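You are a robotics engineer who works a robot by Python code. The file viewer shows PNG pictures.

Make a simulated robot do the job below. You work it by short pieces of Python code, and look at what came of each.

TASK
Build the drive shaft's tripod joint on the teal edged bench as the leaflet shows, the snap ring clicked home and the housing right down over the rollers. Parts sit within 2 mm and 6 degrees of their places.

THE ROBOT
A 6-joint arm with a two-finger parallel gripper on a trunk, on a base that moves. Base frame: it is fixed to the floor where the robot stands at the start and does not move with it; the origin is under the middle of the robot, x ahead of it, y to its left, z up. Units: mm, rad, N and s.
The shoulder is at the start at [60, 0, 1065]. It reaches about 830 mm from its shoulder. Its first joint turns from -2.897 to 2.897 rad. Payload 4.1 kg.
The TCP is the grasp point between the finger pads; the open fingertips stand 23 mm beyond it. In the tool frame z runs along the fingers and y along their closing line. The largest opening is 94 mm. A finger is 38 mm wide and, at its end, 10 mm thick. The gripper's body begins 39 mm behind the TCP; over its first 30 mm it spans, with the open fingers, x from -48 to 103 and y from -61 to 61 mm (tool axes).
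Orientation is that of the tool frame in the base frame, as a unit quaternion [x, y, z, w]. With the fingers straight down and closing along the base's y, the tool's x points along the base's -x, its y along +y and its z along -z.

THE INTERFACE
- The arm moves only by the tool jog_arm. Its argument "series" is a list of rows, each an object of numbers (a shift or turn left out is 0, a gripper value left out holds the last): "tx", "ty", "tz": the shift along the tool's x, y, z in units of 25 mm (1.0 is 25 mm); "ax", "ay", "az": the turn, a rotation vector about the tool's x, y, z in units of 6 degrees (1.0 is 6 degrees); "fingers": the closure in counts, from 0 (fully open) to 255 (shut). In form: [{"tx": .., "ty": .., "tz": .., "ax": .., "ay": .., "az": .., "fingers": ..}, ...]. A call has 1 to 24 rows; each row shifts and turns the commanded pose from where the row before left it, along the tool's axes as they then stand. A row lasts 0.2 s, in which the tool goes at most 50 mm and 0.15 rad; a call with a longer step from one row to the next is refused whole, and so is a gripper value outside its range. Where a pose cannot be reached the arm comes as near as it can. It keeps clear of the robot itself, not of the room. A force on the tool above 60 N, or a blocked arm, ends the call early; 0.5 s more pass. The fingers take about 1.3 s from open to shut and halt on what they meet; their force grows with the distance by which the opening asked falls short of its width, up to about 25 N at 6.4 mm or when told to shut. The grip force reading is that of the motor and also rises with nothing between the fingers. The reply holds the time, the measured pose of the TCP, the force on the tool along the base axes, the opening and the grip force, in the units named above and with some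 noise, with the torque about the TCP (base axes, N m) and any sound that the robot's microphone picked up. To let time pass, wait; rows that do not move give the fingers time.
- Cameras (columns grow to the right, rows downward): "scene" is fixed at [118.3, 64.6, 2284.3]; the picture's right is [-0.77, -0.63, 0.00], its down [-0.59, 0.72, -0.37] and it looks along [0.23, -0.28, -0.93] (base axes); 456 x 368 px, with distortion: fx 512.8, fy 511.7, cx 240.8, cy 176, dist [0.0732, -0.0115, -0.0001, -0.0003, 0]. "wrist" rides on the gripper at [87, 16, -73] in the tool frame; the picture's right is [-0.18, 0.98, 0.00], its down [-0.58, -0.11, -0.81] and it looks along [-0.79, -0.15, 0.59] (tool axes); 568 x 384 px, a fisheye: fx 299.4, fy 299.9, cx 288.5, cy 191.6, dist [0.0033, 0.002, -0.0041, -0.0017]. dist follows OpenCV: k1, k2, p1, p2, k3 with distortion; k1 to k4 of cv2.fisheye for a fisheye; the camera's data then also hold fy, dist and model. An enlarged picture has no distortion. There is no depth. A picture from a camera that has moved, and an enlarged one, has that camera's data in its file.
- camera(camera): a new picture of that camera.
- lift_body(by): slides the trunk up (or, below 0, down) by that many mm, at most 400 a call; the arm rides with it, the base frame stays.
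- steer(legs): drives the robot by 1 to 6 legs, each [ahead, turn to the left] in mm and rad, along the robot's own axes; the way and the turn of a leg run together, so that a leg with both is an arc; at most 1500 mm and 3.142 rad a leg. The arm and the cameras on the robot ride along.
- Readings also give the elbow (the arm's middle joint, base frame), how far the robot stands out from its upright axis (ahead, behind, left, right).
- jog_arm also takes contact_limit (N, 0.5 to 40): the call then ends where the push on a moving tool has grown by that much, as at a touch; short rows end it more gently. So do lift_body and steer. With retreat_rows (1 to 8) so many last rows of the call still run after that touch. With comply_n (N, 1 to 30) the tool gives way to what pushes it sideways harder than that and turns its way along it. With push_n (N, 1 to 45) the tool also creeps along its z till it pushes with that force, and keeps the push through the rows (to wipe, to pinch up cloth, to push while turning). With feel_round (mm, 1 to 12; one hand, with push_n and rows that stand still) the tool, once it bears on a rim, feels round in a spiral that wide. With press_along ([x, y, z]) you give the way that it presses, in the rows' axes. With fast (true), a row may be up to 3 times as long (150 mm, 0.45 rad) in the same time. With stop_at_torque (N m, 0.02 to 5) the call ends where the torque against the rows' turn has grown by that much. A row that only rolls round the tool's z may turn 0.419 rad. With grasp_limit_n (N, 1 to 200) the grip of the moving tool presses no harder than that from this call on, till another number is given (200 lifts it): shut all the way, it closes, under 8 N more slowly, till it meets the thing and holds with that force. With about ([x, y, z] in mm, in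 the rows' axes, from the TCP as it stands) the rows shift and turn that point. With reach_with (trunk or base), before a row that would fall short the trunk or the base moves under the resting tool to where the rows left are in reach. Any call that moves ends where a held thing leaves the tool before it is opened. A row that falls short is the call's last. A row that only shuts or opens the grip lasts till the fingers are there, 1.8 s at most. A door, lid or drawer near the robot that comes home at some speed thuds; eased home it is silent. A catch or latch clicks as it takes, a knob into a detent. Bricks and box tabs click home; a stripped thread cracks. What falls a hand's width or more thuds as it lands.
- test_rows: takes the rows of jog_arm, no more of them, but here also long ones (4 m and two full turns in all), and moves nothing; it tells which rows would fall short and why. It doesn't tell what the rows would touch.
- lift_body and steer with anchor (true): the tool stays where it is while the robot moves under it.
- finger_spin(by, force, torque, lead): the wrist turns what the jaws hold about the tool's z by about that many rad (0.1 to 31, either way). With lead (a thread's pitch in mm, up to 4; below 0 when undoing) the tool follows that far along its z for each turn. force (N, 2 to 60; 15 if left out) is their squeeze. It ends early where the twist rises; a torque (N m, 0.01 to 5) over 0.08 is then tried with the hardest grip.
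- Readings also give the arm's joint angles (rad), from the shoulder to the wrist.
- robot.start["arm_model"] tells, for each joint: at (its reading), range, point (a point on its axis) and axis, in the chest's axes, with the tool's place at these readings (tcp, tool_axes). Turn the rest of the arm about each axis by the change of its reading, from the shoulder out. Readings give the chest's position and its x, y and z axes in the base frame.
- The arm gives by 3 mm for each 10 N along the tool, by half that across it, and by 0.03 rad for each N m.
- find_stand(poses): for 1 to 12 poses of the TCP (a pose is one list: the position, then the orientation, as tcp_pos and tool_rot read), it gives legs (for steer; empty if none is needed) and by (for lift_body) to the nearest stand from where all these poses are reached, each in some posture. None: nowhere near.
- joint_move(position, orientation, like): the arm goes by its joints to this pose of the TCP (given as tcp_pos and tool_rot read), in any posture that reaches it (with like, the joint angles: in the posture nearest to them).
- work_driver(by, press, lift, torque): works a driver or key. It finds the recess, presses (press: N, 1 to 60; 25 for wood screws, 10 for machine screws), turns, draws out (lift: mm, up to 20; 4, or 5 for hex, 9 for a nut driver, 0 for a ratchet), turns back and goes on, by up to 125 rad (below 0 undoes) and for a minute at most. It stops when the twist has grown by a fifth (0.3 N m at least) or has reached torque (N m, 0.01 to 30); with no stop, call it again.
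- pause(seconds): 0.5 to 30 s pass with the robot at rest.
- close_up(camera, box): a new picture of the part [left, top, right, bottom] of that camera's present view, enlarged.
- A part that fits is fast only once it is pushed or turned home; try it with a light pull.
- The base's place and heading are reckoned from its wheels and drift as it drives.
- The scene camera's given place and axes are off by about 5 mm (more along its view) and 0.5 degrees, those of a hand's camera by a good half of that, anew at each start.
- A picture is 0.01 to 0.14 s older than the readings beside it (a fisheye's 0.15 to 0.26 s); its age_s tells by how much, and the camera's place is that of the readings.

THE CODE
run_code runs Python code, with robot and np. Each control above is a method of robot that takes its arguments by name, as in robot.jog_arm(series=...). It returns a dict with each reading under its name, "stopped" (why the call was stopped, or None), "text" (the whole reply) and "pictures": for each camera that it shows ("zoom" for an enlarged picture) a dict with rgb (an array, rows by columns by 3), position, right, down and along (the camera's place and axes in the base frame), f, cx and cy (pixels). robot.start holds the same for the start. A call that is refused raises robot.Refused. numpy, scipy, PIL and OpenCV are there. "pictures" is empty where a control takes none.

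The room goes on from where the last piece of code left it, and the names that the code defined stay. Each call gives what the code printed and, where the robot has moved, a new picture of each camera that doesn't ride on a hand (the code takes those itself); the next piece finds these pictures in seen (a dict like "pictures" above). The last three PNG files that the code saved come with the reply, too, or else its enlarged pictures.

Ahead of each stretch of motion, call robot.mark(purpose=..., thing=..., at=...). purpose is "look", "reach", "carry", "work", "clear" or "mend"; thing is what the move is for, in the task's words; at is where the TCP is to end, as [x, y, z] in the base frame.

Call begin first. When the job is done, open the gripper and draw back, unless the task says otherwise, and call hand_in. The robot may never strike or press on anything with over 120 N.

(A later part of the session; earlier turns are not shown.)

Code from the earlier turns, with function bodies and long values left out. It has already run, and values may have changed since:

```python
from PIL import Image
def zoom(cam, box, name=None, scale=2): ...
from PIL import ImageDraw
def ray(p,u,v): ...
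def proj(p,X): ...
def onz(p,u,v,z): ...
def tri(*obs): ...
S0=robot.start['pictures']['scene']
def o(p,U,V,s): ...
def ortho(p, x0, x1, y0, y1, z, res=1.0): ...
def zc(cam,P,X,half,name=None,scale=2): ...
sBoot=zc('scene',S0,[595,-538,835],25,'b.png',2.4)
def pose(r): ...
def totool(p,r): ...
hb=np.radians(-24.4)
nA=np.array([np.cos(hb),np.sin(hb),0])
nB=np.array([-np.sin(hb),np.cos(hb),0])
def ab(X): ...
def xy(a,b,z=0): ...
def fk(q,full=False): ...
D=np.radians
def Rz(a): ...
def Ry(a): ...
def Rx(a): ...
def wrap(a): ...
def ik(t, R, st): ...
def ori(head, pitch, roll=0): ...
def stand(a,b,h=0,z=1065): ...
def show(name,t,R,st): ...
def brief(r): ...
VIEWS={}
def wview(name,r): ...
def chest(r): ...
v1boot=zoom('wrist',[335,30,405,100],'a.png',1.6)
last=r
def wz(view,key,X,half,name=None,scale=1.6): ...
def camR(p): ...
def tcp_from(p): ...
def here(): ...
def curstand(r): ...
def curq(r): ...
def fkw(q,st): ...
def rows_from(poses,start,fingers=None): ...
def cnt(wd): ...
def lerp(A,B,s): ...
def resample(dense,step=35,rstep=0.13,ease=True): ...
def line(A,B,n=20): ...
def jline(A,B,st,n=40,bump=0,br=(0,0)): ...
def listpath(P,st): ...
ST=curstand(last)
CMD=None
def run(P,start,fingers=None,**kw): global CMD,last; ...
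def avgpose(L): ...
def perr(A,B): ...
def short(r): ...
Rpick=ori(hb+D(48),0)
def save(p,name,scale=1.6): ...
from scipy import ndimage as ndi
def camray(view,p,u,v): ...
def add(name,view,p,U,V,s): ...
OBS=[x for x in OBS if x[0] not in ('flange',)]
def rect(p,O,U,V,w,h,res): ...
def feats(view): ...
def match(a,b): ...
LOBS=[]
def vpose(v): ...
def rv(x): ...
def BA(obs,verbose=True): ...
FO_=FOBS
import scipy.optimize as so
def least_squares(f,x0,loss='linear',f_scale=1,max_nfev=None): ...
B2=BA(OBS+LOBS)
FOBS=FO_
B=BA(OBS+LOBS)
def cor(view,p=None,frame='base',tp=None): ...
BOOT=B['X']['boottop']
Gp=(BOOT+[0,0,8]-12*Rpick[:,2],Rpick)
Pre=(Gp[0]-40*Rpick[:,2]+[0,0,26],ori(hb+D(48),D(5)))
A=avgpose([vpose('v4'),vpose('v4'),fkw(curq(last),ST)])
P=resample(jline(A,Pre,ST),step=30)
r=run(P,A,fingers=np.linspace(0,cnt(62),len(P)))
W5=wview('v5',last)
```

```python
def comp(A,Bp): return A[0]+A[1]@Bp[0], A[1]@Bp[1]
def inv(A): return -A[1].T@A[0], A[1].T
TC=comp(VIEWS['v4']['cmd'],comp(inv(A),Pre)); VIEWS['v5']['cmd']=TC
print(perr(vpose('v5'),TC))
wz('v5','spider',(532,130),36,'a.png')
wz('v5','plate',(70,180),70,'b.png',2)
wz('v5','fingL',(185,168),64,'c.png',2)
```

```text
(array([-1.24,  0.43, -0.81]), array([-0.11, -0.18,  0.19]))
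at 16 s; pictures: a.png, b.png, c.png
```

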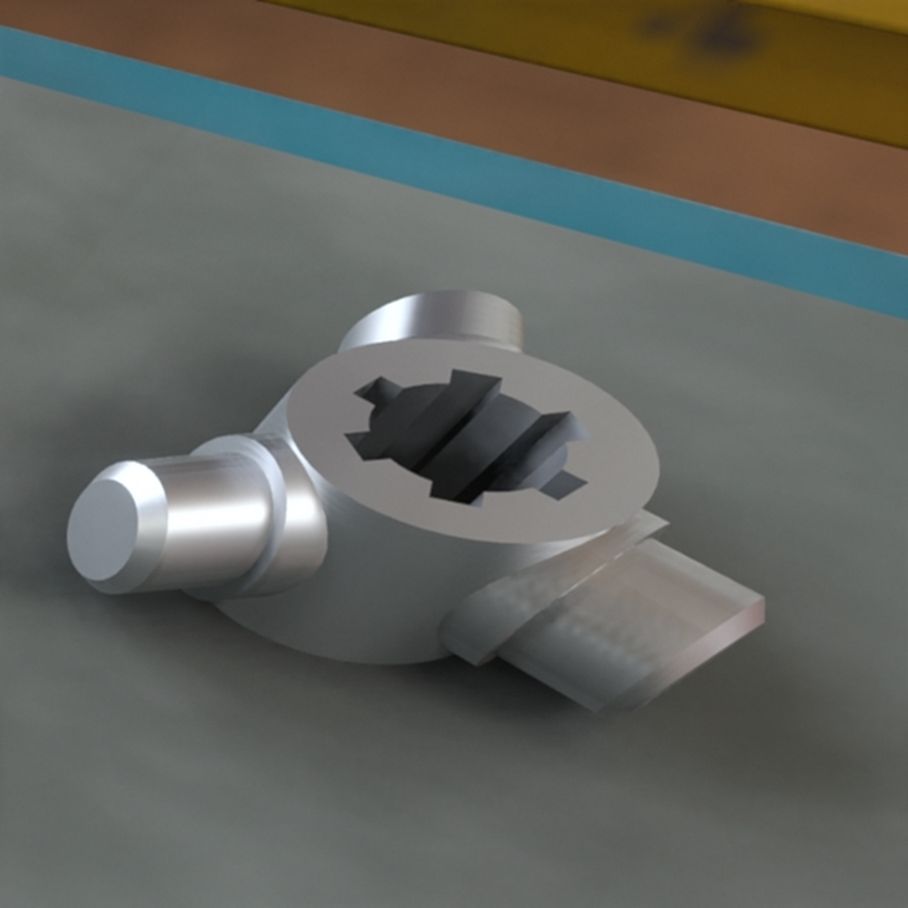

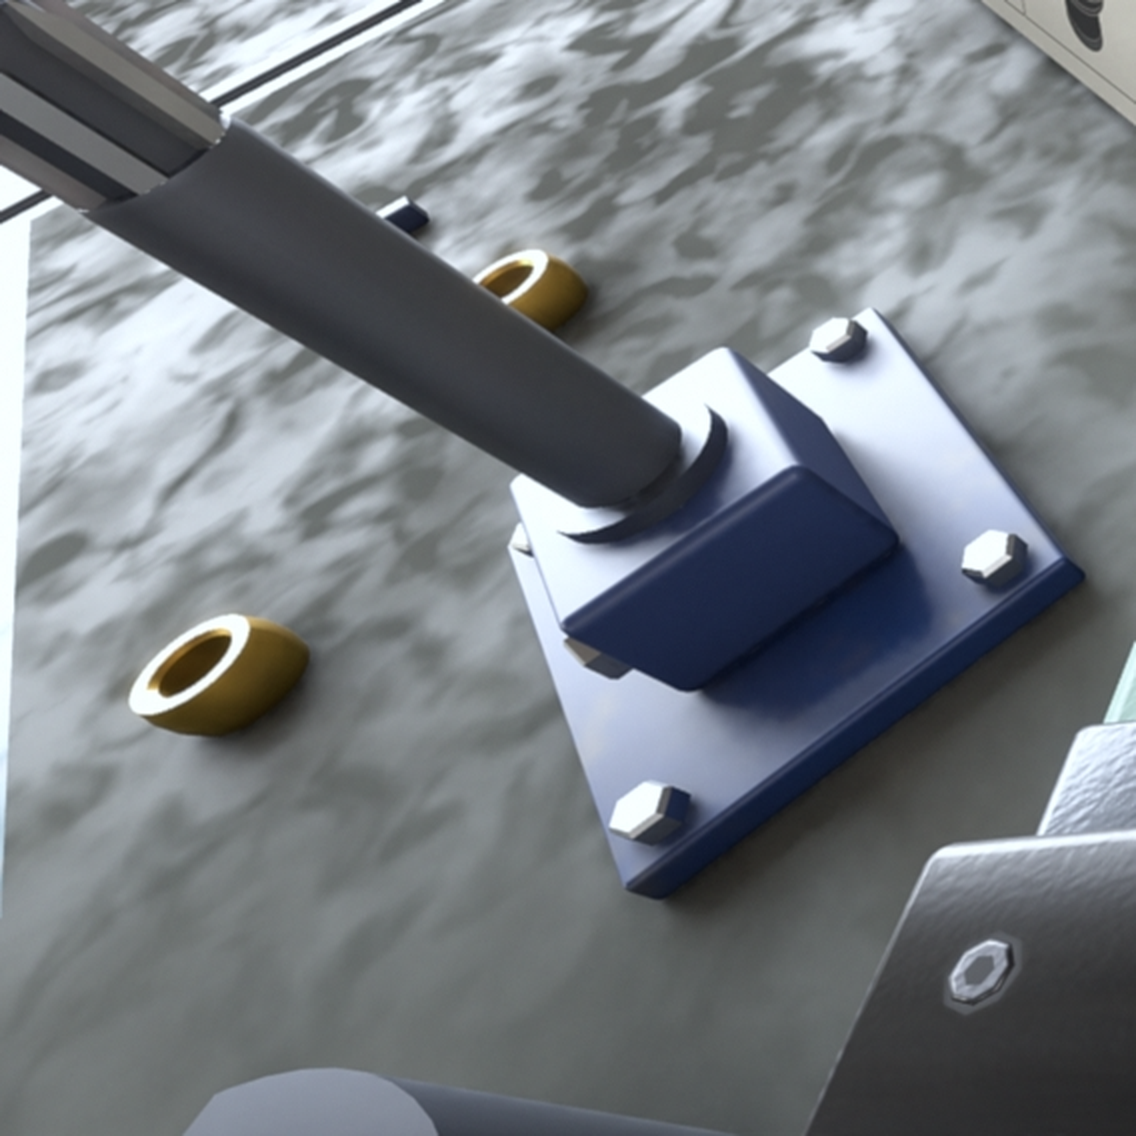

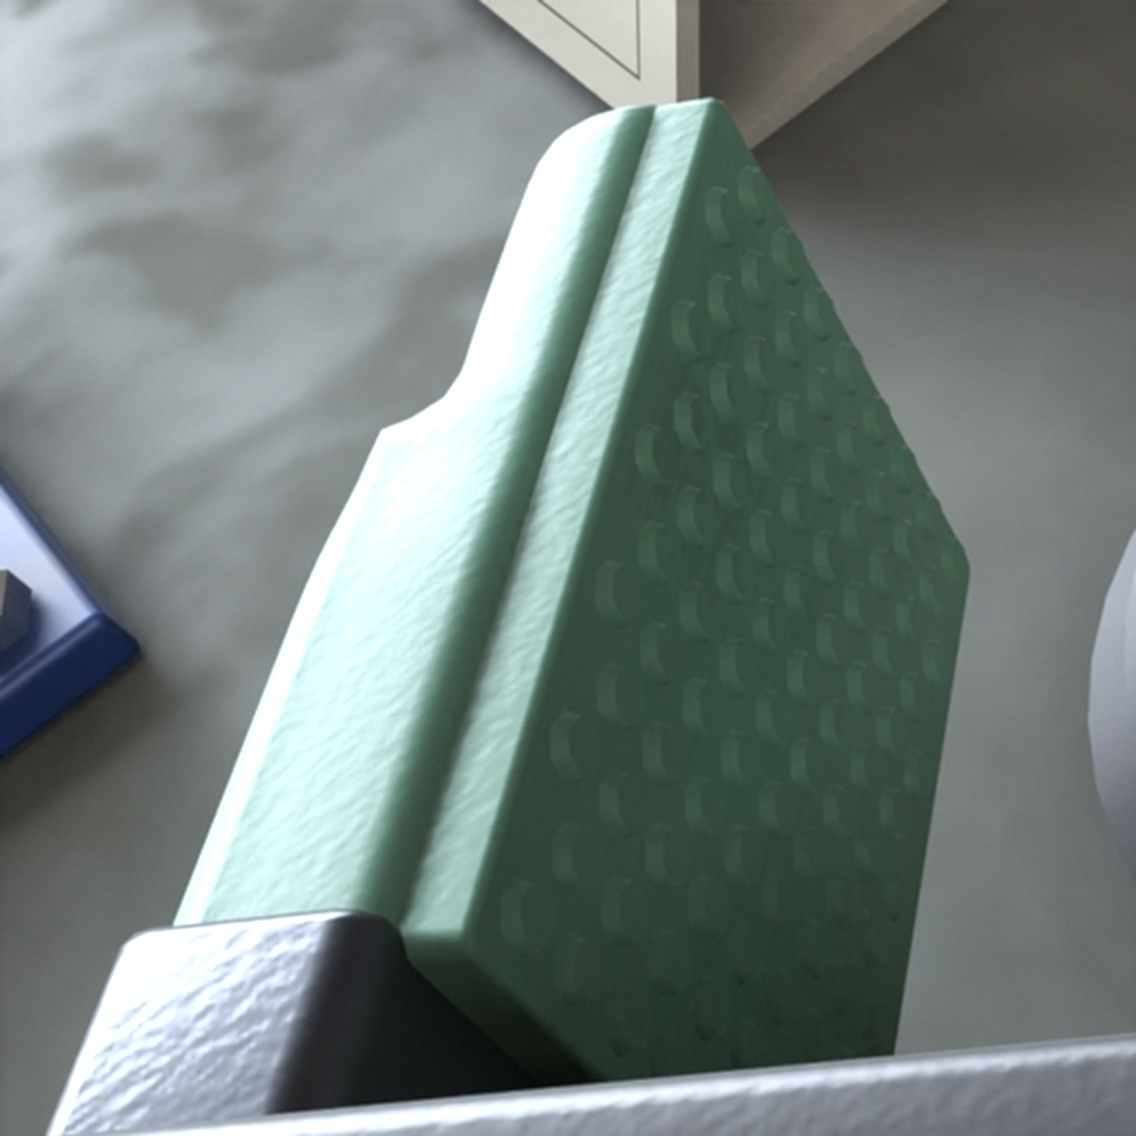

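```python
def basis(n):
    n=np.array(n,float); n/=np.linalg.norm(n); a=np.array([1.,0,0]) if abs(n[0])<0.9 else np.array([0,1.,0])
    e1=a-n*(a@n); e1/=np.linalg.norm(e1); return e1,np.cross(n,e1),n
def circ(c,n,r,th=None):
    e1,e2,n=basis(n); th=np.linspace(0,2*np.pi,120,endpoint=False) if th is None else th
    return np.array(c)+r*(np.outer(np.cos(th),e1)+np.outer(np.sin(th),e2))
def onplane(p,uv,c,n):
    out=[]
    for u,v in uv:
        oo,d=ray(p,u,v); out.append(oo+d*((np.array(c)-oo)@n)/(d@n))
    return np.array(out)
def px(L,s): return (np.array(L,float)+.5)/s-.5
def circfit(p,uv,c,n=(0,0,1.)):
    e1,e2,n=basis(n); X=onplane(p,uv,c,n)-c; Q=np.c_[X@e1,X@e2]
    s=np.linalg.lstsq(np.c_[2*Q,np.ones(len(Q))],(Q**2).sum(1),rcond=None)[0]; r=np.sqrt(s[2]+s[:2]@s[:2])
    f=lambda x:np.linalg.norm(Q-x[:2],axis=1)-x[2]
    s=so.least_squares(f,[s[0],s[1],r],loss='cauchy',f_scale=0.1)
    return c+s.x[0]*e1+s.x[1]*e2, s.x[2], float(np.median(np.abs(s.fun)))
def snap(p,uv,k=3,minG=1.0,closed=True):
    im=ndi.gaussian_filter(p['rgb'].astype(float),(0.7,0.7,0))
    tg=(np.roll(uv,-1,0)-np.roll(uv,1,0)) if closed else np.gradient(uv,axis=0); tg/=np.linalg.norm(tg,axis=1)[:,None]; nr=np.c_[-tg[:,1],tg[:,0]]
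    ss=np.arange(-k-.5,k+.51,.25); out=[]; H,W=im.shape[:2]
    for q,nn,tt in zip(uv,nr,tg):
        if not(k+2<q[0]<W-k-3 and k+2<q[1]<H-k-3): continue
        pr=0
        for w_ in (-1.5,0,1.5):
            Q=q+np.outer(ss,nn)+w_*tt; pr=pr+np.array([ndi.map_coordinates(im[...,ch],[Q[:,1],Q[:,0]],order=1) for ch in range(3)]).T/3
        g=np.linalg.norm(pr[4:]-pr[:-4],axis=1); i=np.argmax(g)
        if 0<i<len(g)-1 and g[i]>minG: out.append(q+ss[i+2]*nn)
    return np.array(out).reshape(-1,2)
def autocirc(p,uv,c,n=(0,0,1.),k=3):
    c1,r,e=circfit(p,uv,c,n)
    for kk in (k,2):
        E=snap(p,proj(p,circ(c1,n,r)),kk); c1,r,e=circfit(p,E,c1,n)
    return c1,r,e,E
def draw(p,curves,name,scale=1.6,dots=()):
    im=Image.fromarray(p['rgb'].astype(np.uint8)); im=im.resize((int(im.width*scale),int(im.height*scale)),Image.LANCZOS); d=ImageDraw.Draw(im)
    cols=[(255,0,0),(0,255,0),(0,200,255),(255,255,0),(255,0,255)]
    for i,C in enumerate(curves):
        for u,v in (proj(p,C)+.5)*scale-.5: d.ellipse([u-.8,v-.8,u+.8,v+.8],fill=cols[i%5])
    for E in dots:
        for u,v in (E+.5)*scale-.5: d.point((u,v),fill=(255,255,255))
    im.save(name)
def setc(name,view,p,L,s):
    global OBS
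    q=cor(view,p); c,r,e,E=autocirc(q,px(L,s),B['X'][name]); print(name,view,c,'dia',round(2*r,2),'err',round(e,3),len(E))
    pp=VIEWS[view]['z'][p] if isinstance(p,str) else p
    OBS=[x for x in OBS if not(x[0]==name and x[1]==view)]+[(name,view,camray(view,pp,*proj(q,c)[0]))]
Z5=VIEWS['v5']['z']
setc('boottop','v5','boot',[(293,435),(450,308),(589,405),(420,534),(330,362),(545,492)],1.6)
setc('boottop','v3','boot',[(274,652),(345,600),(517,715),(440,773),(330,738),(460,637)],1.6)
setc('boottop','v1',v1boot,[(356,700),(495,573),(595,655),(450,782)],1.6)
setc('spidertop','v5','spider',[(287,410),(430,340),(659,462),(520,542),(380,513),(580,372)],1.6)
setc('shafttop','v4','shaft',[(223,305),(330,219),(418,295),(310,383)],1.6)
setc('shafttop','v3','shaft',[(245,625),(305,564),(402,665),(340,724)],1.6)
add('bolt3','v5',Z5['plate'],829,334,2); add('bolt4','v5',Z5['plate'],987,553,2); add('bolt2','v5',Z5['plate'],637,809,2); add('rollerA(near edge)','v5',Z5['plate'],190,664,2)
OBS=[x for x in OBS if not (x[0] in('bolt3','leafletcorner') and x[1]=='v3')]
FOBS=FO_+[(camray('v5',*o(Z5[k],U,V,s)),sx,sy,tip,61.7) for k,U,V,s,sx,sy,tip in [('fingL',717,96,2,1,-1,1),('fingL',972,560,2,-1,-1,1),('fingL',468,940,2,1,-1,0),('boot',745,155,1.6,1,1,1),('boot',888,716,1.6,1,1,0)]]
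B=BA(OBS+LOBS)
BOOT=B['X']['boottop']; SH=B['X']['shafttop']; SP=B['X']['spidertop']
def coax(p,L,s,c,n=np.array([0,0,1.]),h0=-10,r=None):
    uv=px(L,s)
    def f(x):
        cc=c+n*x[0]; return np.linalg.norm(onplane(p,uv,cc,n)-cc,axis=1)-(x[1] if r is None else r)
    q=so.least_squares(f,[h0,20]); return q.x.round(2),np.abs(q.fun).max().round(2)
q=cor('v5','boot')
print('top',coax(q,[(293,435),(450,308),(589,405),(420,534),(330,362),(545,492)],1.6,BOOT))
print('neck base',coax(q,[(322,535),(360,577),(430,595),(500,583),(560,545),(594,480)],1.6,BOOT))
print('fold1',coax(q,[(268,505),(283,595),(350,652),(440,669),(540,645),(640,555),(658,490)],1.6,BOOT))
q=cor('v3','boot')
print('rim top',coax(q,[(174,385),(215,300),(350,254),(500,283),(640,370),(750,490)],1.6,BOOT,h0=-45))
print('rim bottom',coax(q,[(260,245),(380,204),(520,230),(660,305),(770,425),(807,530)],1.6,BOOT,h0=-55))
q=cor('v1',v1boot)
print('rim bottom',coax(q,[(115,490),(200,280),(470,167),(640,222),(728,420),(680,590),(330,772)],1.6,BOOT,h0=-55))
q=cor('v5','spider')
print('spider base',coax(q,[(240,619),(300,648),(390,663),(440,657)],1.6,SP,h0=-22,r=17.5))
```

```text
boottop v5 [ 581.036 -524.304  882.212] dia 34.41 err 0.046 117
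boottop v3 [ 583.275 -522.913  882.212] dia 34.77 err 0.047 115
boottop v1 [ 583.219 -523.     882.212] dia 34.85 err 0.005 117
spidertop v5 [ 680.092 -697.979  845.255] dia 34.72 err 0.051 115
shafttop v4 [ 523.027 -279.459  964.462] dia 12.93 err 0.004 117
shafttop v3 [ 523.329 -279.882  964.462] dia 12.98 err 0.034 112
HE t [-3.718  1.059 -0.046] +- [0.48  0.173 0.673] r [-0.065 -0.36  -0.173] +- [0.056 0.061 0.075] finger [-0.914  1.014 -0.461  0.097] fres [-0.5  0.3 -0.1  0.3  0.2  0.1 -0.6  0.4 -0.4 -0.4  0.4  0.4  0.4  0.6
 -0.2 -0.3 -0.6 -0.3  0.5  0.6  0.2 -0.7 -0.7 -0.3  0.  -0.5 -0.2  1.
 -0.3 -0.3]
S [ 0.5  0.3 -1.1  0.3  0.4 -0.5] rms 0.44
v0 [-0.  -0.1  1.6 -0.6 -0.8  0.1] rms 0.39
v1 [ 0.   0.  -0.1 -0.3  0.3  0. ] rms 0.34
v3 [-0.1  0.9 -0.8 -0.4  0.5  1.1] rms 0.24
v4 [-0.3 -1.2 -1.2  0.1 -0.4 -0.8] rms 0.23
v5 [ 0.4  0.3  0.8  0.7 -0.1 -0.4] rms 0.39
stands [[-0.406 -4.035  0.063]
 [ 0.457  0.773  0.609]]
bolt1 [ 508.4 -214.3  834.7] [551.5  14.9] [0.7 0.8 1.3] [0.4 0.4]
bolt2 [ 465.8 -313.6  833.4] [553.7 -93.2] [0.6 0.6 0.8] [0.8 0.7 0.2]
bolt3 [ 580.2 -245.6  833.6] [629.8  16. ] [0.6 0.5 0.8] [0.3 0.6 0.9 0.9]
bolt4 [ 537.4 -344.5  833.1] [631.7 -91.7] [0.5 0.5 0.8] [0.4 1.  0.1]
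boottop [ 582.4 -523.5  881.3] [ 746.7 -236.1] [0.6 0.5 0.7] [0.4 0.9 0.2 0.2 0.1]
cross [572.1   9.1 826.4] [517.3 244.7] [1.  0.9 1.6] [0. 0.]
housecorner [ 347.3 -374.6  879.5] [ 471.1 -197.7] [0.8 0.9 1.2] [0.2 0.3]
housecorner2 [ 381.1 -343.4  879.9] [ 488.9 -155.3] [0.8 0.9 1.2] [0.9 1. ]
housecorner2b [ 380.6 -344.5  823.9] [ 488.9 -156.5] [0.8 0.9 1.3] [0.6 0.7]
housecornerb [ 347.5 -375.9  821.6] [ 471.8 -198.8] [0.8 0.9 1.3] [0.1 0.1]
housetop [ 387.  -387.1  934.6] [ 512.3 -192.6] [0.7 0.5 0.7] [1.  0.2 0.5 0.3]
leafletcorner [ 623.1 -386.1  827.5] [727.  -94.2] [0.6 0.5 1. ] [1.7 0.4 0.6]
ring [ 385.1 -499.3  826.4] [ 556.9 -295.6] [0.8 0.9 1.5] [1.2 1.1 0.4]
rollC [ 327.4 -658.2  834. ] [ 570.1 -464.2] [0.9 1.6 2.2] [0.4 0.3]
rollerA(near edge) [ 451.3 -150.8  832.3] [473.3  49.1] [0.7 0.7 0.8] [0.7 0.6 0.3 0.2]
rollerB [ 571.7 -105.7  829.7] [564.3 139.9] [0.8 0.8 1.4] [0.2 0.1]
shafttop [ 522.9 -279.6  963.8] [591.7 -38.6] [0.5 0.5 0.6] [1.1 1.8 0.2 0.9]
spidertop [ 681.8 -698.7  843.8] [ 909.5 -354.6] [1.1 1.1 1. ] [0.2 0.3 0.1 0. ]
top (array([-0.24, 17.39]), np.float64(0.24))
neck base (array([-11.44,  17.43]), np.float64(0.18))
fold1 (array([-15.85,  24.76]), np.float64(0.22))
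rim top (array([-45.18,  46.44]), np.float64(1.01))
rim bottom (array([-60.28,  46.24]), np.float64(0.42))
rim bottom (array([-52.12,  49.9 ]), np.float64(2.77))
spider base (array([-21.3,  20. ]), np.float64(0.13))
at 16 s; pictures: none, as the robot has not moved
```

```python
LOG=[]
def go(P,fingers=None,**kw):
    global last,TC
    rows=rows_from(P,TC,fingers)
    for i in range(0,len(rows),24):
        last=robot.jog_arm(series=rows[i:i+24],**kw)
        if last['stopped']: break
    if last['stopped'] or 'push_n' in kw or 'comply_n' in kw or 'now the measured' in last['text']: TC=avgpose([here(),pose(last)])
    else: TC=P[-1]
    LOG.append((TC,last)); short(last)
    return last
def view(name,file=None,scale=2):
    p=wview(name,last); VIEWS[name]['cmd']=TC
    print(name,'meas-cmd',*perr(vpose(name),TC))
    if file: save(p,file,scale)
    return p
Gp=(BOOT+[0,0,9.6]-12*Rpick[:,2],Rpick)
mid=(Gp[0]-15*Rpick[:,2]+[0,0,4],Rpick)
P=resample(line(TC,mid)+line(mid,Gp),step=14)
go(P,fingers=np.linspace(cnt(62),cnt(46),len(P)))
view('v6')
z=wz('v6','boot',proj(cor('v6'),BOOT-[0,0,5])[0],80,'a.png')
q=cor('v6','boot'); c,r_,e,E=autocirc(q,proj(q,circ(BOOT,(0,0,1),17.4)),BOOT,k=12); print(c,2*r_,e)
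draw(q,[circ(BOOT,(0,0,1),17.4),circ(BOOT-[0,0,11.3],(0,0,1),17.4)],'a.png',dots=[E])
t,R=vpose('v6'); print(R.T@(c-t))
```

```text
time: 17.1 | tcp_pos: [570.6, -528.6, 889.4] | tool_rot: [0.692, 0.144, 0.692, -0.147] | ft_force: [-0.2, -0.6, -0.1] | moment: [0.03, -0.01, 0.05] | width: 46.5 | gripper_force: 0.1 | joint angles: [0.606, 1.038, 0.0, 1.747, 1.698, 1.525, 0.356] | joints allow a turn about the tool's z of: [2.618, -3.316] | trunk travel left (down, up): [-495.0, 95.0] | chest position: [126.1, -202.2, 1065.9] | stops so far: 1
v6 meas-cmd [-0.42 -0.34 -1.26] [ 0.21 -0.    0.16]
[ 581.283 -524.792  881.261] 34.25895533545492 0.017965369912815277
[-8.355  0.652 10.945]
at 17 s; pictures: scene, a.png
```

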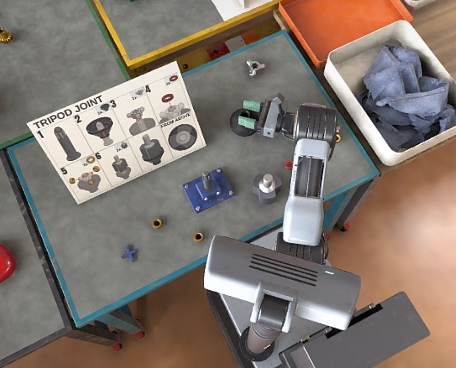

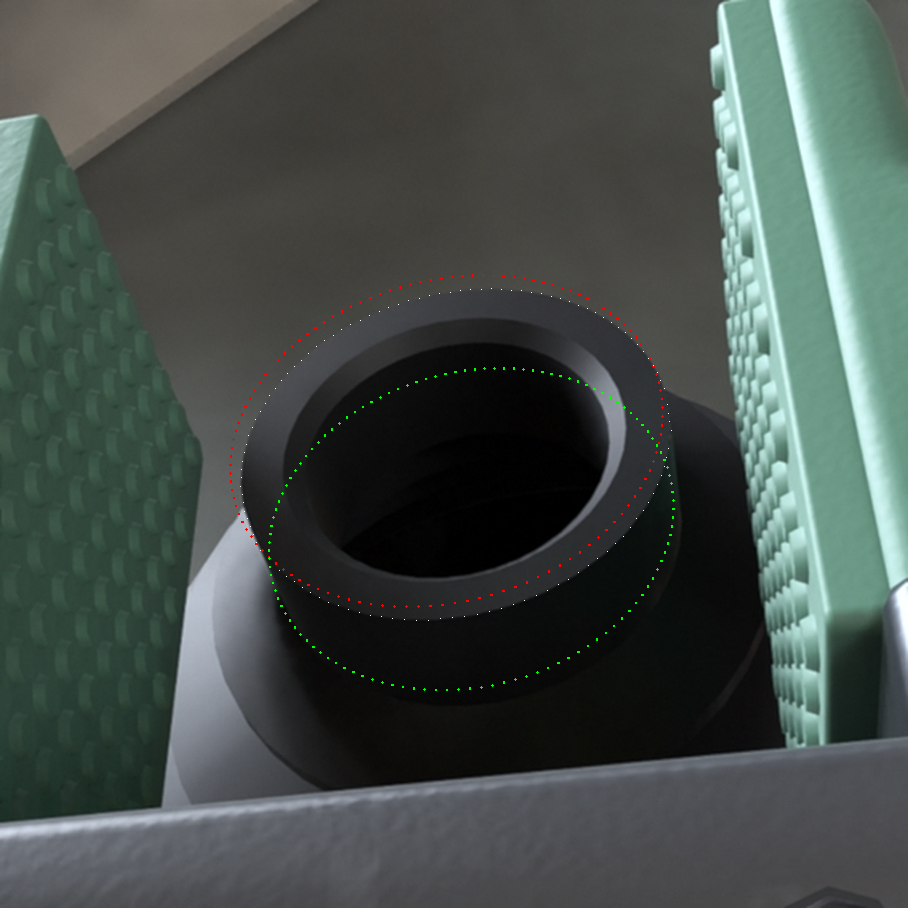

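```python
last=robot.jog_arm(series=[{'fingers':255}]); short(last)
def boxpts(x0,x1,y0,y1,z0,z1,n=4):
    return np.array([[x,y,z] for x in np.linspace(x0,x1,n) for y in np.linspace(y0,y1,n) for z in np.linspace(z0,z1,n)])
def cylpts(c,n,r,h0,h1,m=3):
    n=np.array(n,float); return np.vstack([circ(np.array(c)+n*h,n,r,np.linspace(0,2*np.pi,16,endpoint=False)) for h in np.linspace(h0,h1,m)])
def dcyl(X,c,r,ztop,zbot=0):
    a=np.linalg.norm(X[:,:2]-c[:2],axis=1)-r; b=np.maximum(X[:,2]-ztop,zbot-X[:,2])
    return np.where((a>0)&(b>0),np.hypot(a,b),np.maximum(a,b))
def dleaf(X):
    a=X@nA; b=X@nB; d1=-(a-727)*np.sin(D(60))+(X[:,2]-825)*np.cos(D(60)); d=np.c_[d1,-96-b,X[:,2]-1092]
    return np.where((d>0).any(1),np.linalg.norm(np.maximum(d,0),axis=1),d.max(1))
ZB=821.
OBST={'bench':lambda X:X[:,2]-ZB,'housing':lambda X:np.minimum(dcyl(X,B['X']['housetop'],14,936),dcyl(X,B['X']['housetop'],44,885)),
 'shaft':lambda X:dcyl(X,SH,12,SH[2]),'block':lambda X:dcyl(X,SH,40,860),'leaflet':dleaf,'bin':lambda X:np.maximum(X@nB+525,X[:,2]-1050)}
def parts(Pz,wd,held=None,br=0):
    t,R=Pz; w2=wd/2
    T={'finger':np.vstack([boxpts(-19,19,w2,w2+10,-39,23),boxpts(-19,19,-w2-10,-w2,-39,23)]),'body':np.vstack([boxpts(-34,34,-61,61,-90,-39),cylpts([0,0,0],[0,0,1],45,-150,-90)]),'cam':np.vstack([boxpts(75,110,2,32,-92,-56),boxpts(40,90,5,22,-100,-80)])}
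    if held is not None: T['held']=held
    out={k:v@R.T+t for k,v in T.items()}
    s=ik(t,R,ST)
    if s:
        _,_,PP,AA=fk(s[br][0],True); Rb=Rz(ST[2]); PP=PP@Rb.T+[ST[0],ST[1],ST[3]]; AA=AA@Rb.T
        out['wrist']=cylpts(PP[4],AA[4],50,-58,58); out['forearm']=cylpts(PP[4],AA[3],55,-300,-20,8)
    return out
def check(P,wd,held=None,skip=(),br=0,lim=30):
    best={}; mm=999
    for i,Pz in enumerate(P):
        s=ik(*Pz,ST); mm=min(mm,np.degrees(s[br][1]) if s else -999)
        for k,X in parts(Pz,wd,held,br).items():
            for n,f in OBST.items():
                if n in skip: continue
                d=f(X).min()
                if d<best.get((k,n),(1e9,))[0]: best[(k,n)]=(round(float(d),1),i)
    print('rows',len(P),'joint margin',round(mm,1),{k:v for k,v in best.items() if v[0]<lim})
view('v7'); wz('v7','boot',proj(cor('v7'),BOOT-[0,0,5])[0],80)
def freecirc(p,E,c,n,r,wn=0):
    e1,e2,n=basis(n); rays=[ray(p,u,v) for u,v in E]; oo=rays[0][0]; dd=np.array([x[1] for x in rays])
    def f(x):
        nn=n+x[3]*e1+x[4]*e2; nn/=np.linalg.norm(nn); X=oo+dd*(((x[:3]-oo)@nn)/(dd@nn))[:,None]
        return np.r_[np.linalg.norm(X-x[:3],axis=1)-r,wn*x[3:]]
    s=so.least_squares(f,np.r_[c,0,0],loss='cauchy',f_scale=0.08,x_scale='jac'); nn=n+s.x[3]*e1+s.x[4]*e2
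    return s.x[:3],nn/np.linalg.norm(nn),float(np.median(np.abs(s.fun)))
q=cor('v7','boot','tool'); c0=np.array([-9.9,0,12.3])
c,r_,e,E=autocirc(q,proj(q,circ(c0,(1,0,0),17.45)),c0,(1.,0,0),k=8); print(c,2*r_,e); print(freecirc(q,E,c,(1,0,0),17.45))
draw(q,[],'a.png',dots=[E])
BOOTPTS=np.vstack([cylpts([0,0,12],[1,0,0],47,-70,-55),cylpts([0,0,12],[1,0,0],17.5,-21,-10)])
def sm(s): s=np.clip(s,0,1); return s*s*(3-2*s)
Rpl=ori(hb+D(110),0,-np.pi)
Ab=(np.r_[SH[:2],992]-12.3*Rpl[:,2],Rpl)
dn=[]
for s in np.linspace(0,1,80):
    u=sm((s-0.1)/0.9); t=TC[0]+(Ab[0]-TC[0])*u; t[2]=TC[0][2]+(1010-TC[0][2])*np.sin(min(s/0.55,1)*np.pi/2)-18*sm((s-0.8)/0.2)
    dn.append((t,ori(hb+D(48+62*u),0,-np.pi*sm((s-0.1)/0.85))))
P=resample(dn,step=28,rstep=0.145); check(P,35,BOOTPTS); listpath(P[::3],ST)
print(robot.test_rows(series=rows_from(P[::2]+[P[-1]],TC))['text'])
```

```text
time: 18.0 | tcp_pos: [570.3, -528.3, 889.4] | tool_rot: [0.692, 0.145, 0.692, -0.147] | ft_force: [0.2, 0.4, 0.5] | mean force: [-0.07, -0.02, 0.28] | moment: [0.02, 0.0, 0.02] | width: 33.6 | gripper_force: 24.7 | joint angles: [0.607, 1.037, 0.0, 1.749, 1.698, 1.525, 0.354] | joints allow a turn about the tool's z of: [2.618, -3.316] | trunk travel left (down, up): [-495.0, 95.0] | chest position: [126.1, -202.2, 1065.9] | stops so far: 1
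v7 meas-cmd [-0.72 -0.04 -1.27] [ 0.17 -0.01  0.19]
[-9.9   -0.045 12.282] 34.98809297006618 0.03270638453394881
(array([-9.626, -0.001, 12.03 ]), array([ 1.   , -0.002,  0.   ]), 0.020541758329027715)
rows 26 joint margin 11.6 {('finger', 'shaft'): (12.3, 25), ('cam', 'housing'): (20.8, 19), ('held', 'bench'): (13.7, 0), ('wrist', 'bench'): (16.8, 0)}
tcp [ 739. -245.  905.] wr [ 620. -377.  905.] cam [ 700. -315. 1000.] ([35, 57, 102, 97, 87, 21], 28)
tcp [ 728. -231.  969.] wr [ 621. -371.  969.] cam [ 675. -288. 1065.] ([34, 47, 107, 93, 88, 12], 27)
tcp [ 711. -207.  992.] wr [ 622. -361.  992.] cam [ 633. -252. 1077.] ([33, 43, 109, 88, 91, -10], 24)
tcp [ 694. -184. 1004.] wr [ 626. -348. 1004.] cam [ 594. -227. 1064.] ([31, 40, 110, 83, 94, -33], 21)
tcp [ 677. -161. 1009.] wr [ 631. -331. 1009.] cam [ 566. -212. 1035.] ([29, 39, 111, 78, 96, -57], 19)
tcp [ 659. -137. 1010.] wr [ 636. -312. 1010.] cam [ 554. -201.  997.] ([26, 39, 112, 74, 99, -81], 16)
tcp [ 641. -112. 1010.] wr [ 642. -289. 1010.] cam [ 559. -190.  960.] ([23, 38, 113, 70, 101, -105], 14)
tcp [ 622.  -86. 1010.] wr [ 649. -262. 1010.] cam [ 578. -172.  931.] ([19, 38, 114, 66, 102, -130], 13)
tcp [ 601.  -57. 1001.] wr [ 655. -226. 1001.] cam [ 605. -138.  907.] ([14, 39, 114, 62, 103, -155], 12)
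every row is in reach
at 18 s; pictures: scene, a.png
```

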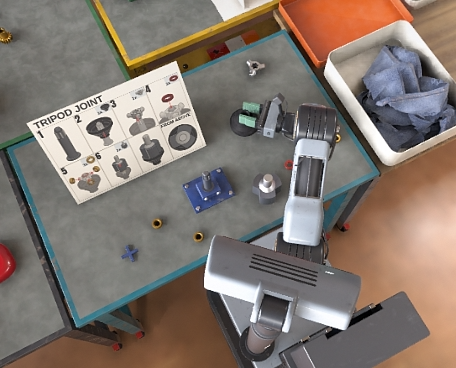

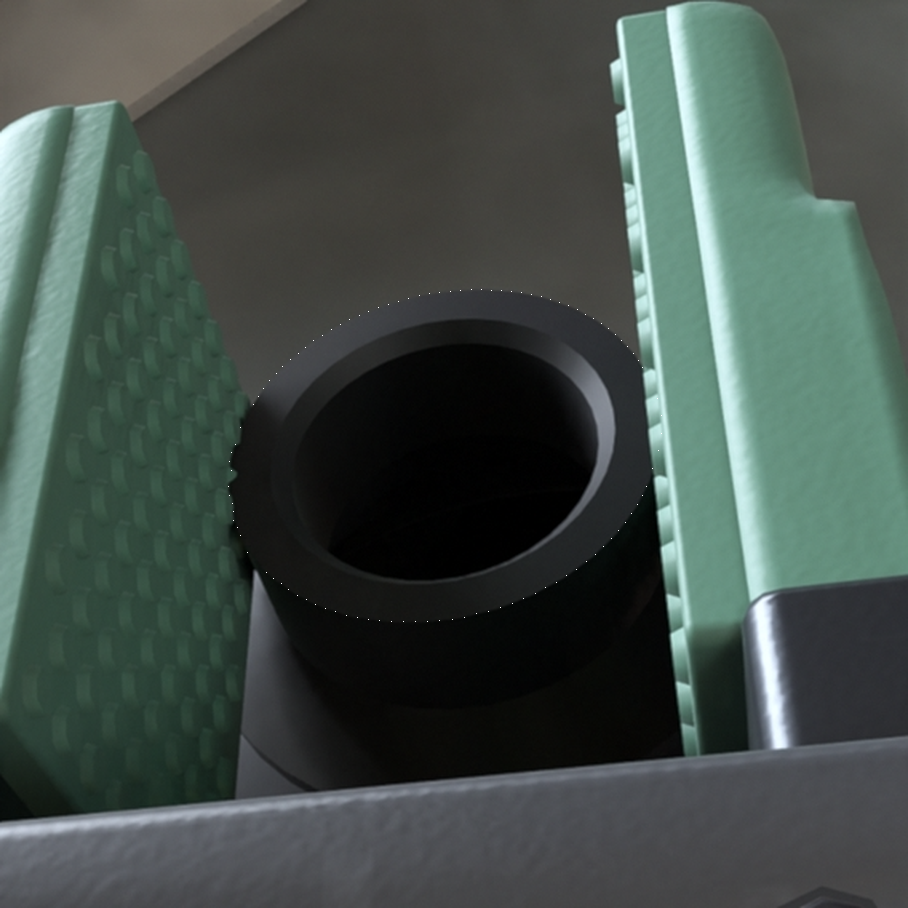

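```python
robot.mark(purpose='carry',thing='boot',at=(np.r_[SH[:2],938]-12.2*Rpl[:,2]).round(0).tolist())
dn2=[(t+nA*12*np.sin(np.pi*sm((s-0.1)/0.9)),R) for s,(t,R) in zip(np.linspace(0,1,80),dn)]
P=resample(dn2,step=28,rstep=0.146); check(P,35,BOOTPTS)
go(P[:len(P)-24])
if not last['stopped']: go(P[-24:])
view('v8','b.png')
wz('v8','boot',proj(cor('v8',None,'tool'),[8,0,12])[0],90,'a.png')
s1=zoom('scene',[160,120,320,250],'c.png',2.2)
```

```text
rows 26 joint margin 11.5 {('finger', 'shaft'): (12.3, 25), ('cam', 'housing'): (28.9, 19), ('held', 'bench'): (13.6, 0), ('wrist', 'bench'): (16.7, 0)}
time: 18.9 | tcp_pos: [571.4, -527.4, 930.9] | tool_rot: [0.691, 0.146, 0.693, -0.144] | ft_force: [0.6, 0.9, -0.8] | moment: [0.01, -0.02, -0.01] | width: 33.6 | gripper_force: 25.0 | joint angles: [0.604, 0.916, 0.0, 1.817, 1.698, 1.518, 0.4] | joints allow a turn about the tool's z of: [2.618, -3.316] | trunk travel left (down, up): [-495.0, 95.0] | chest position: [126.2, -202.3, 1065.8] | stops so far: 1
time: 20.5 | tcp_pos: [566.4, -470.1, 999.5] | tool_rot: [0.492, 0.508, 0.703, 0.078] | ft_force: [0.1, -0.1, -0.5] | moment: [0.0, 0.01, -0.04] | width: 0.1 | gripper_force: 13.7 | joint angles: [0.546, 0.733, 0.0, 1.887, 1.497, 1.611, -0.391] | joints allow a turn about the tool's z of: [3.316, -2.618] | trunk travel left (down, up): [-495.0, 95.0] | chest position: [126.2, -202.1, 1065.9] | stops so far: 1 | stopped in row 7: the held thing left the tool; the commanded pose is now the measured one
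v8 meas-cmd [0. 0. 0.] [0. 0. 0.]
at 21 s; pictures: scene, b.png, a.png, c.png
```

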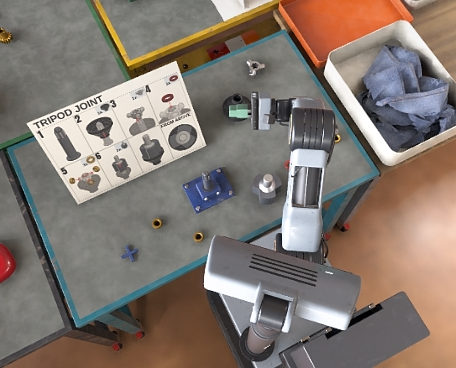

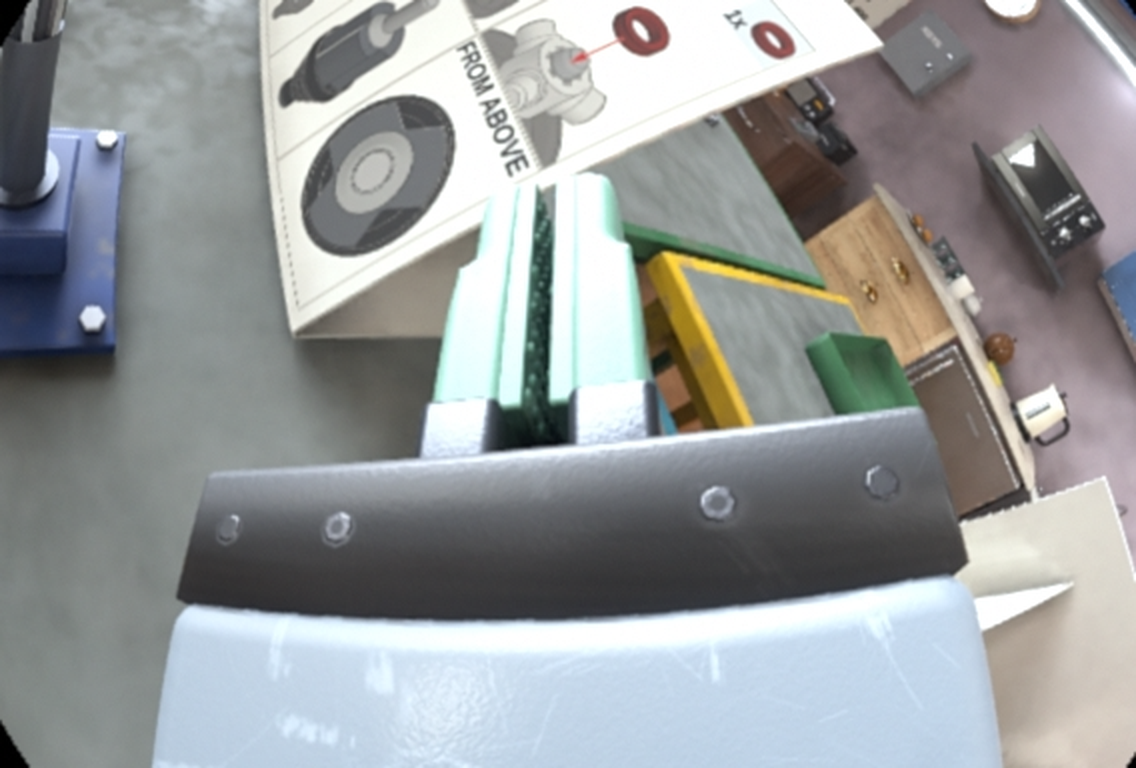

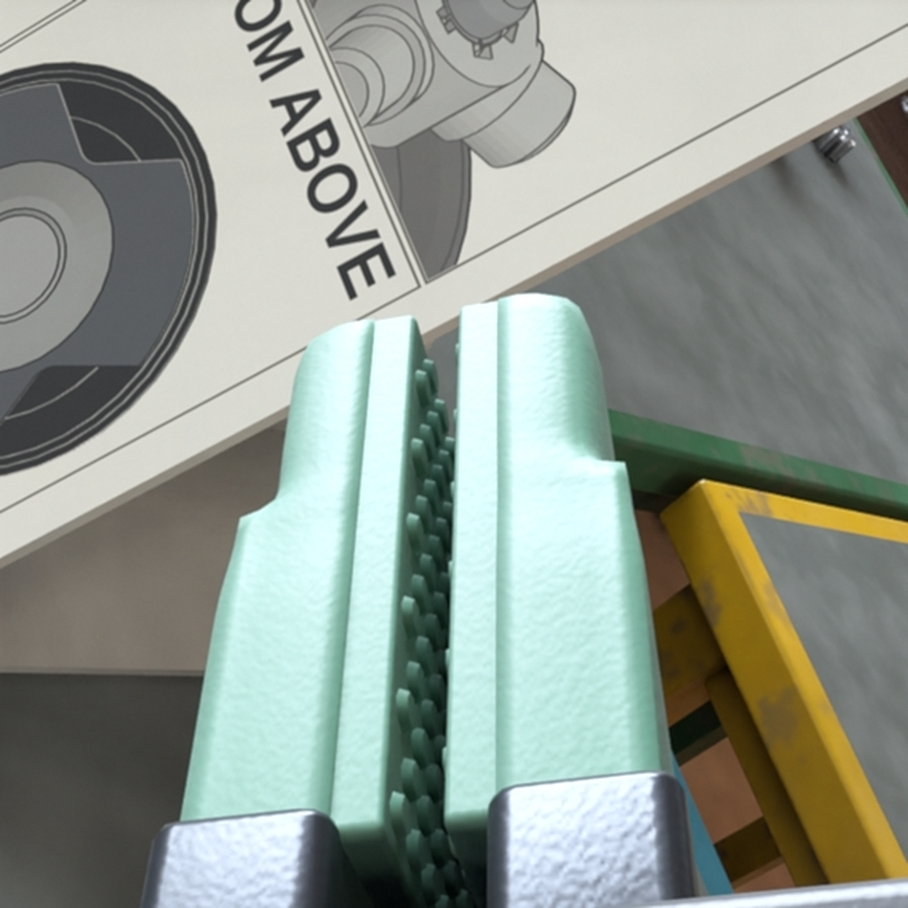

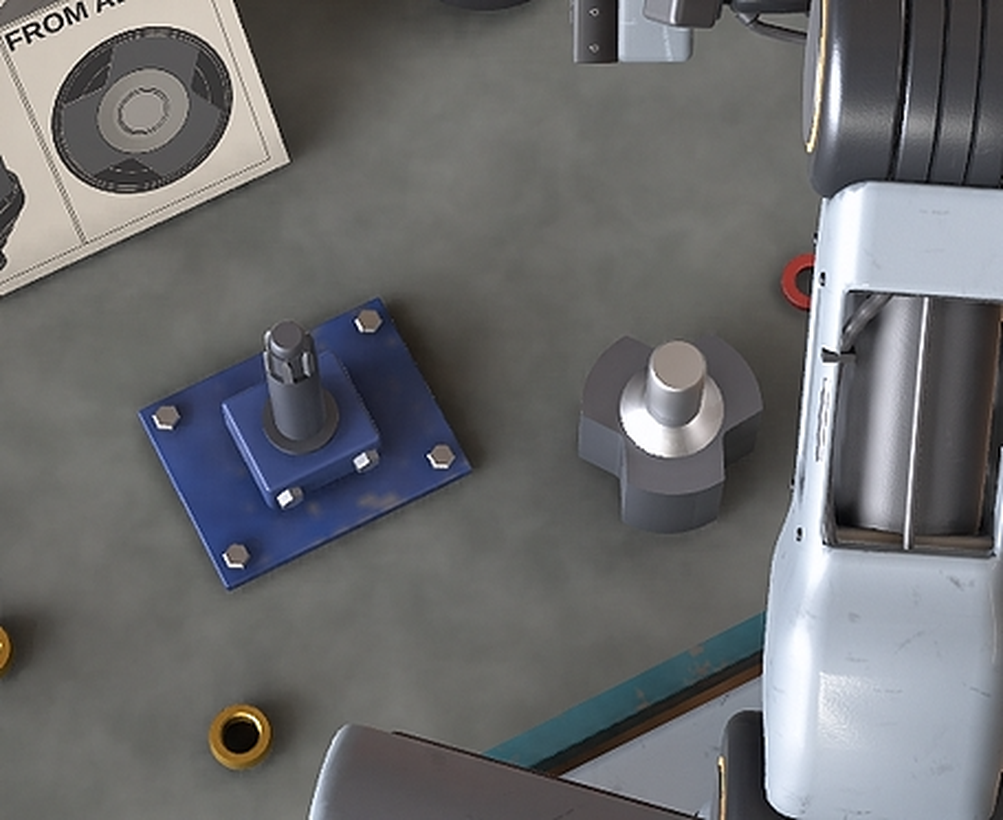

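```python
sB2=zoom('scene',[208,85,268,133],'a.png',2.2)
sB3=zoom('scene',[150,40,330,185],'b.png',2.2)
print(last['text'])
for T_,r_ in LOG[-2:]: print(r_['ft_force'],r_['moment'])
```

```text
time: 20.5
tcp_pos: [566.4, -470.1, 999.5]
tool_rot: [0.492, 0.508, 0.703, 0.078]
ft_force: [0.1, -0.1, -0.5]
moment: [0.0, 0.01, -0.04]
width: 0.1
gripper_force: 13.7
joint angles: [0.546, 0.733, 0.0, 1.887, 1.497, 1.611, -0.391]
elbow: [315.6, -421.3, 1272.8]
joints allow a turn about the tool's z of: [3.316, -2.618]
trunk travel left (down, up): [-495.0, 95.0]
robot x, y, heading: [124.6, -199.2, -0.415]
stands out: [539.0, 260.0, 268.0, 282.0]
chest position: [126.2, -202.1, 1065.9]
chest axes: [[0.9149, -0.4037, -0.0001], [0.4037, 0.9149, -0.0001], [0.0001, 0.0, 1.0]]
stops so far: 1
stopped in row 7: the held thing left the tool; the commanded pose is now the measured one
[0.6, 0.9, -0.8] [0.01, -0.02, -0.01]
[0.1, -0.1, -0.5] [0.0, 0.01, -0.04]
at 21 s; pictures: a.png, b.png
```

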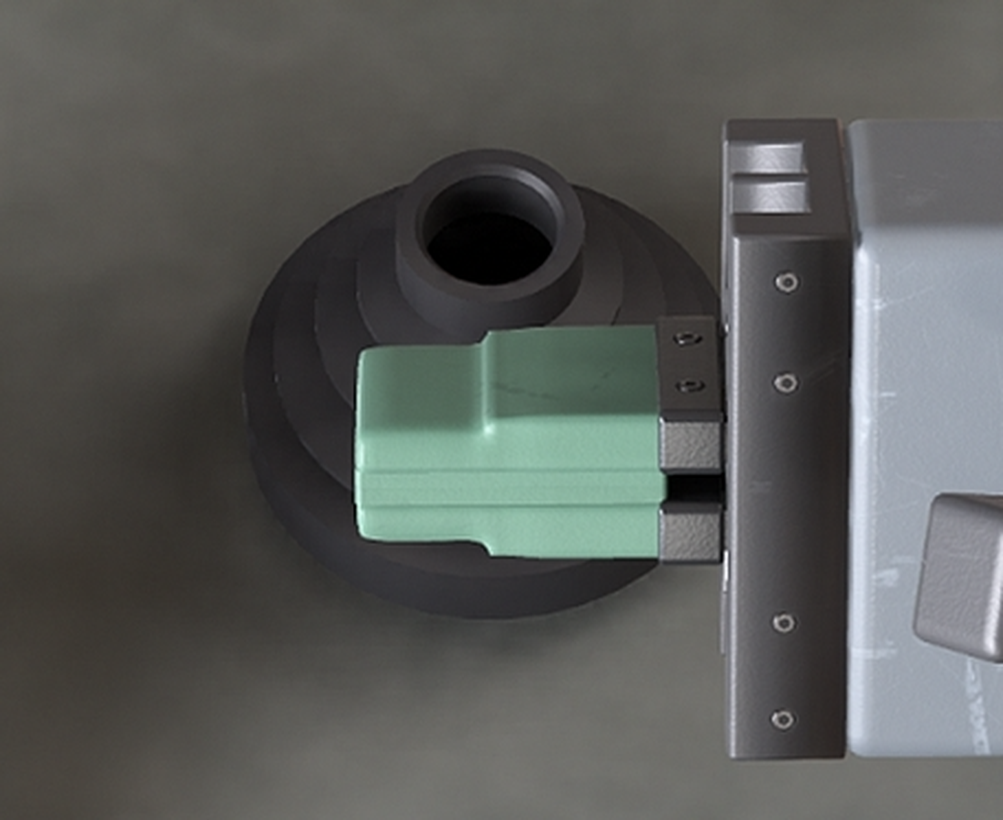

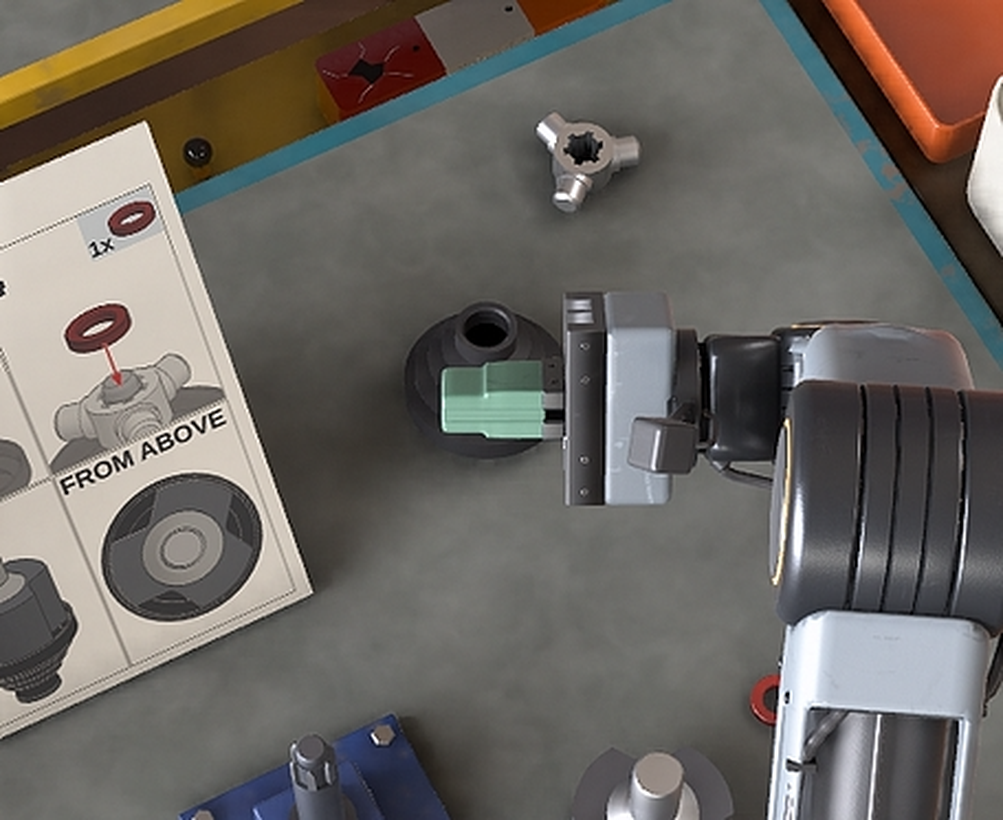

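```python
def scor(p):
    t,R=B['C']['S']; Q=R@camR(S0).T@camR(p); q=dict(p); q['position']=t; q['right'],q['down'],q['along']=Q.T; return q
c_old=autocirc(scor(sBoot),px([(414,360),(538,248),(662,360),(538,468)],2.4),BOOT)
c_new=autocirc(scor(sB2),px([(395,228),(488,149),(584,228),(490,303)],2.2),BOOT)
print(c_old[:3],c_new[:3],ab(c_new[0]))
q=scor(sB2)
print(freecirc(q,c_new[3],c_new[0],(0,0,1),17.45))
c=c_new[0]
draw(q,[circ(c,(0,0,1),17.45),circ(c-[0,0,60],(0,0,1),46.4),circ(c-[0,0,45.5],(0,0,1),46.4)],'a.png',2.2)
sB4=zoom('scene',[208,85,268,133],'b.png',2.2)
```

```text
(array([ 582.067, -523.396,  881.261]), np.float64(17.43489517342825), 0.08260055542772804) (array([ 634.883, -552.286,  881.261]), np.float64(17.830975747461828), 0.11329068025242961) [ 806.329 -240.685  881.261]
(array([ 623.639, -538.766,  911.811]), array([0.004, 0.007, 1.   ]), 0.10450656226998944)
at 21 s; pictures: a.png, b.png
```

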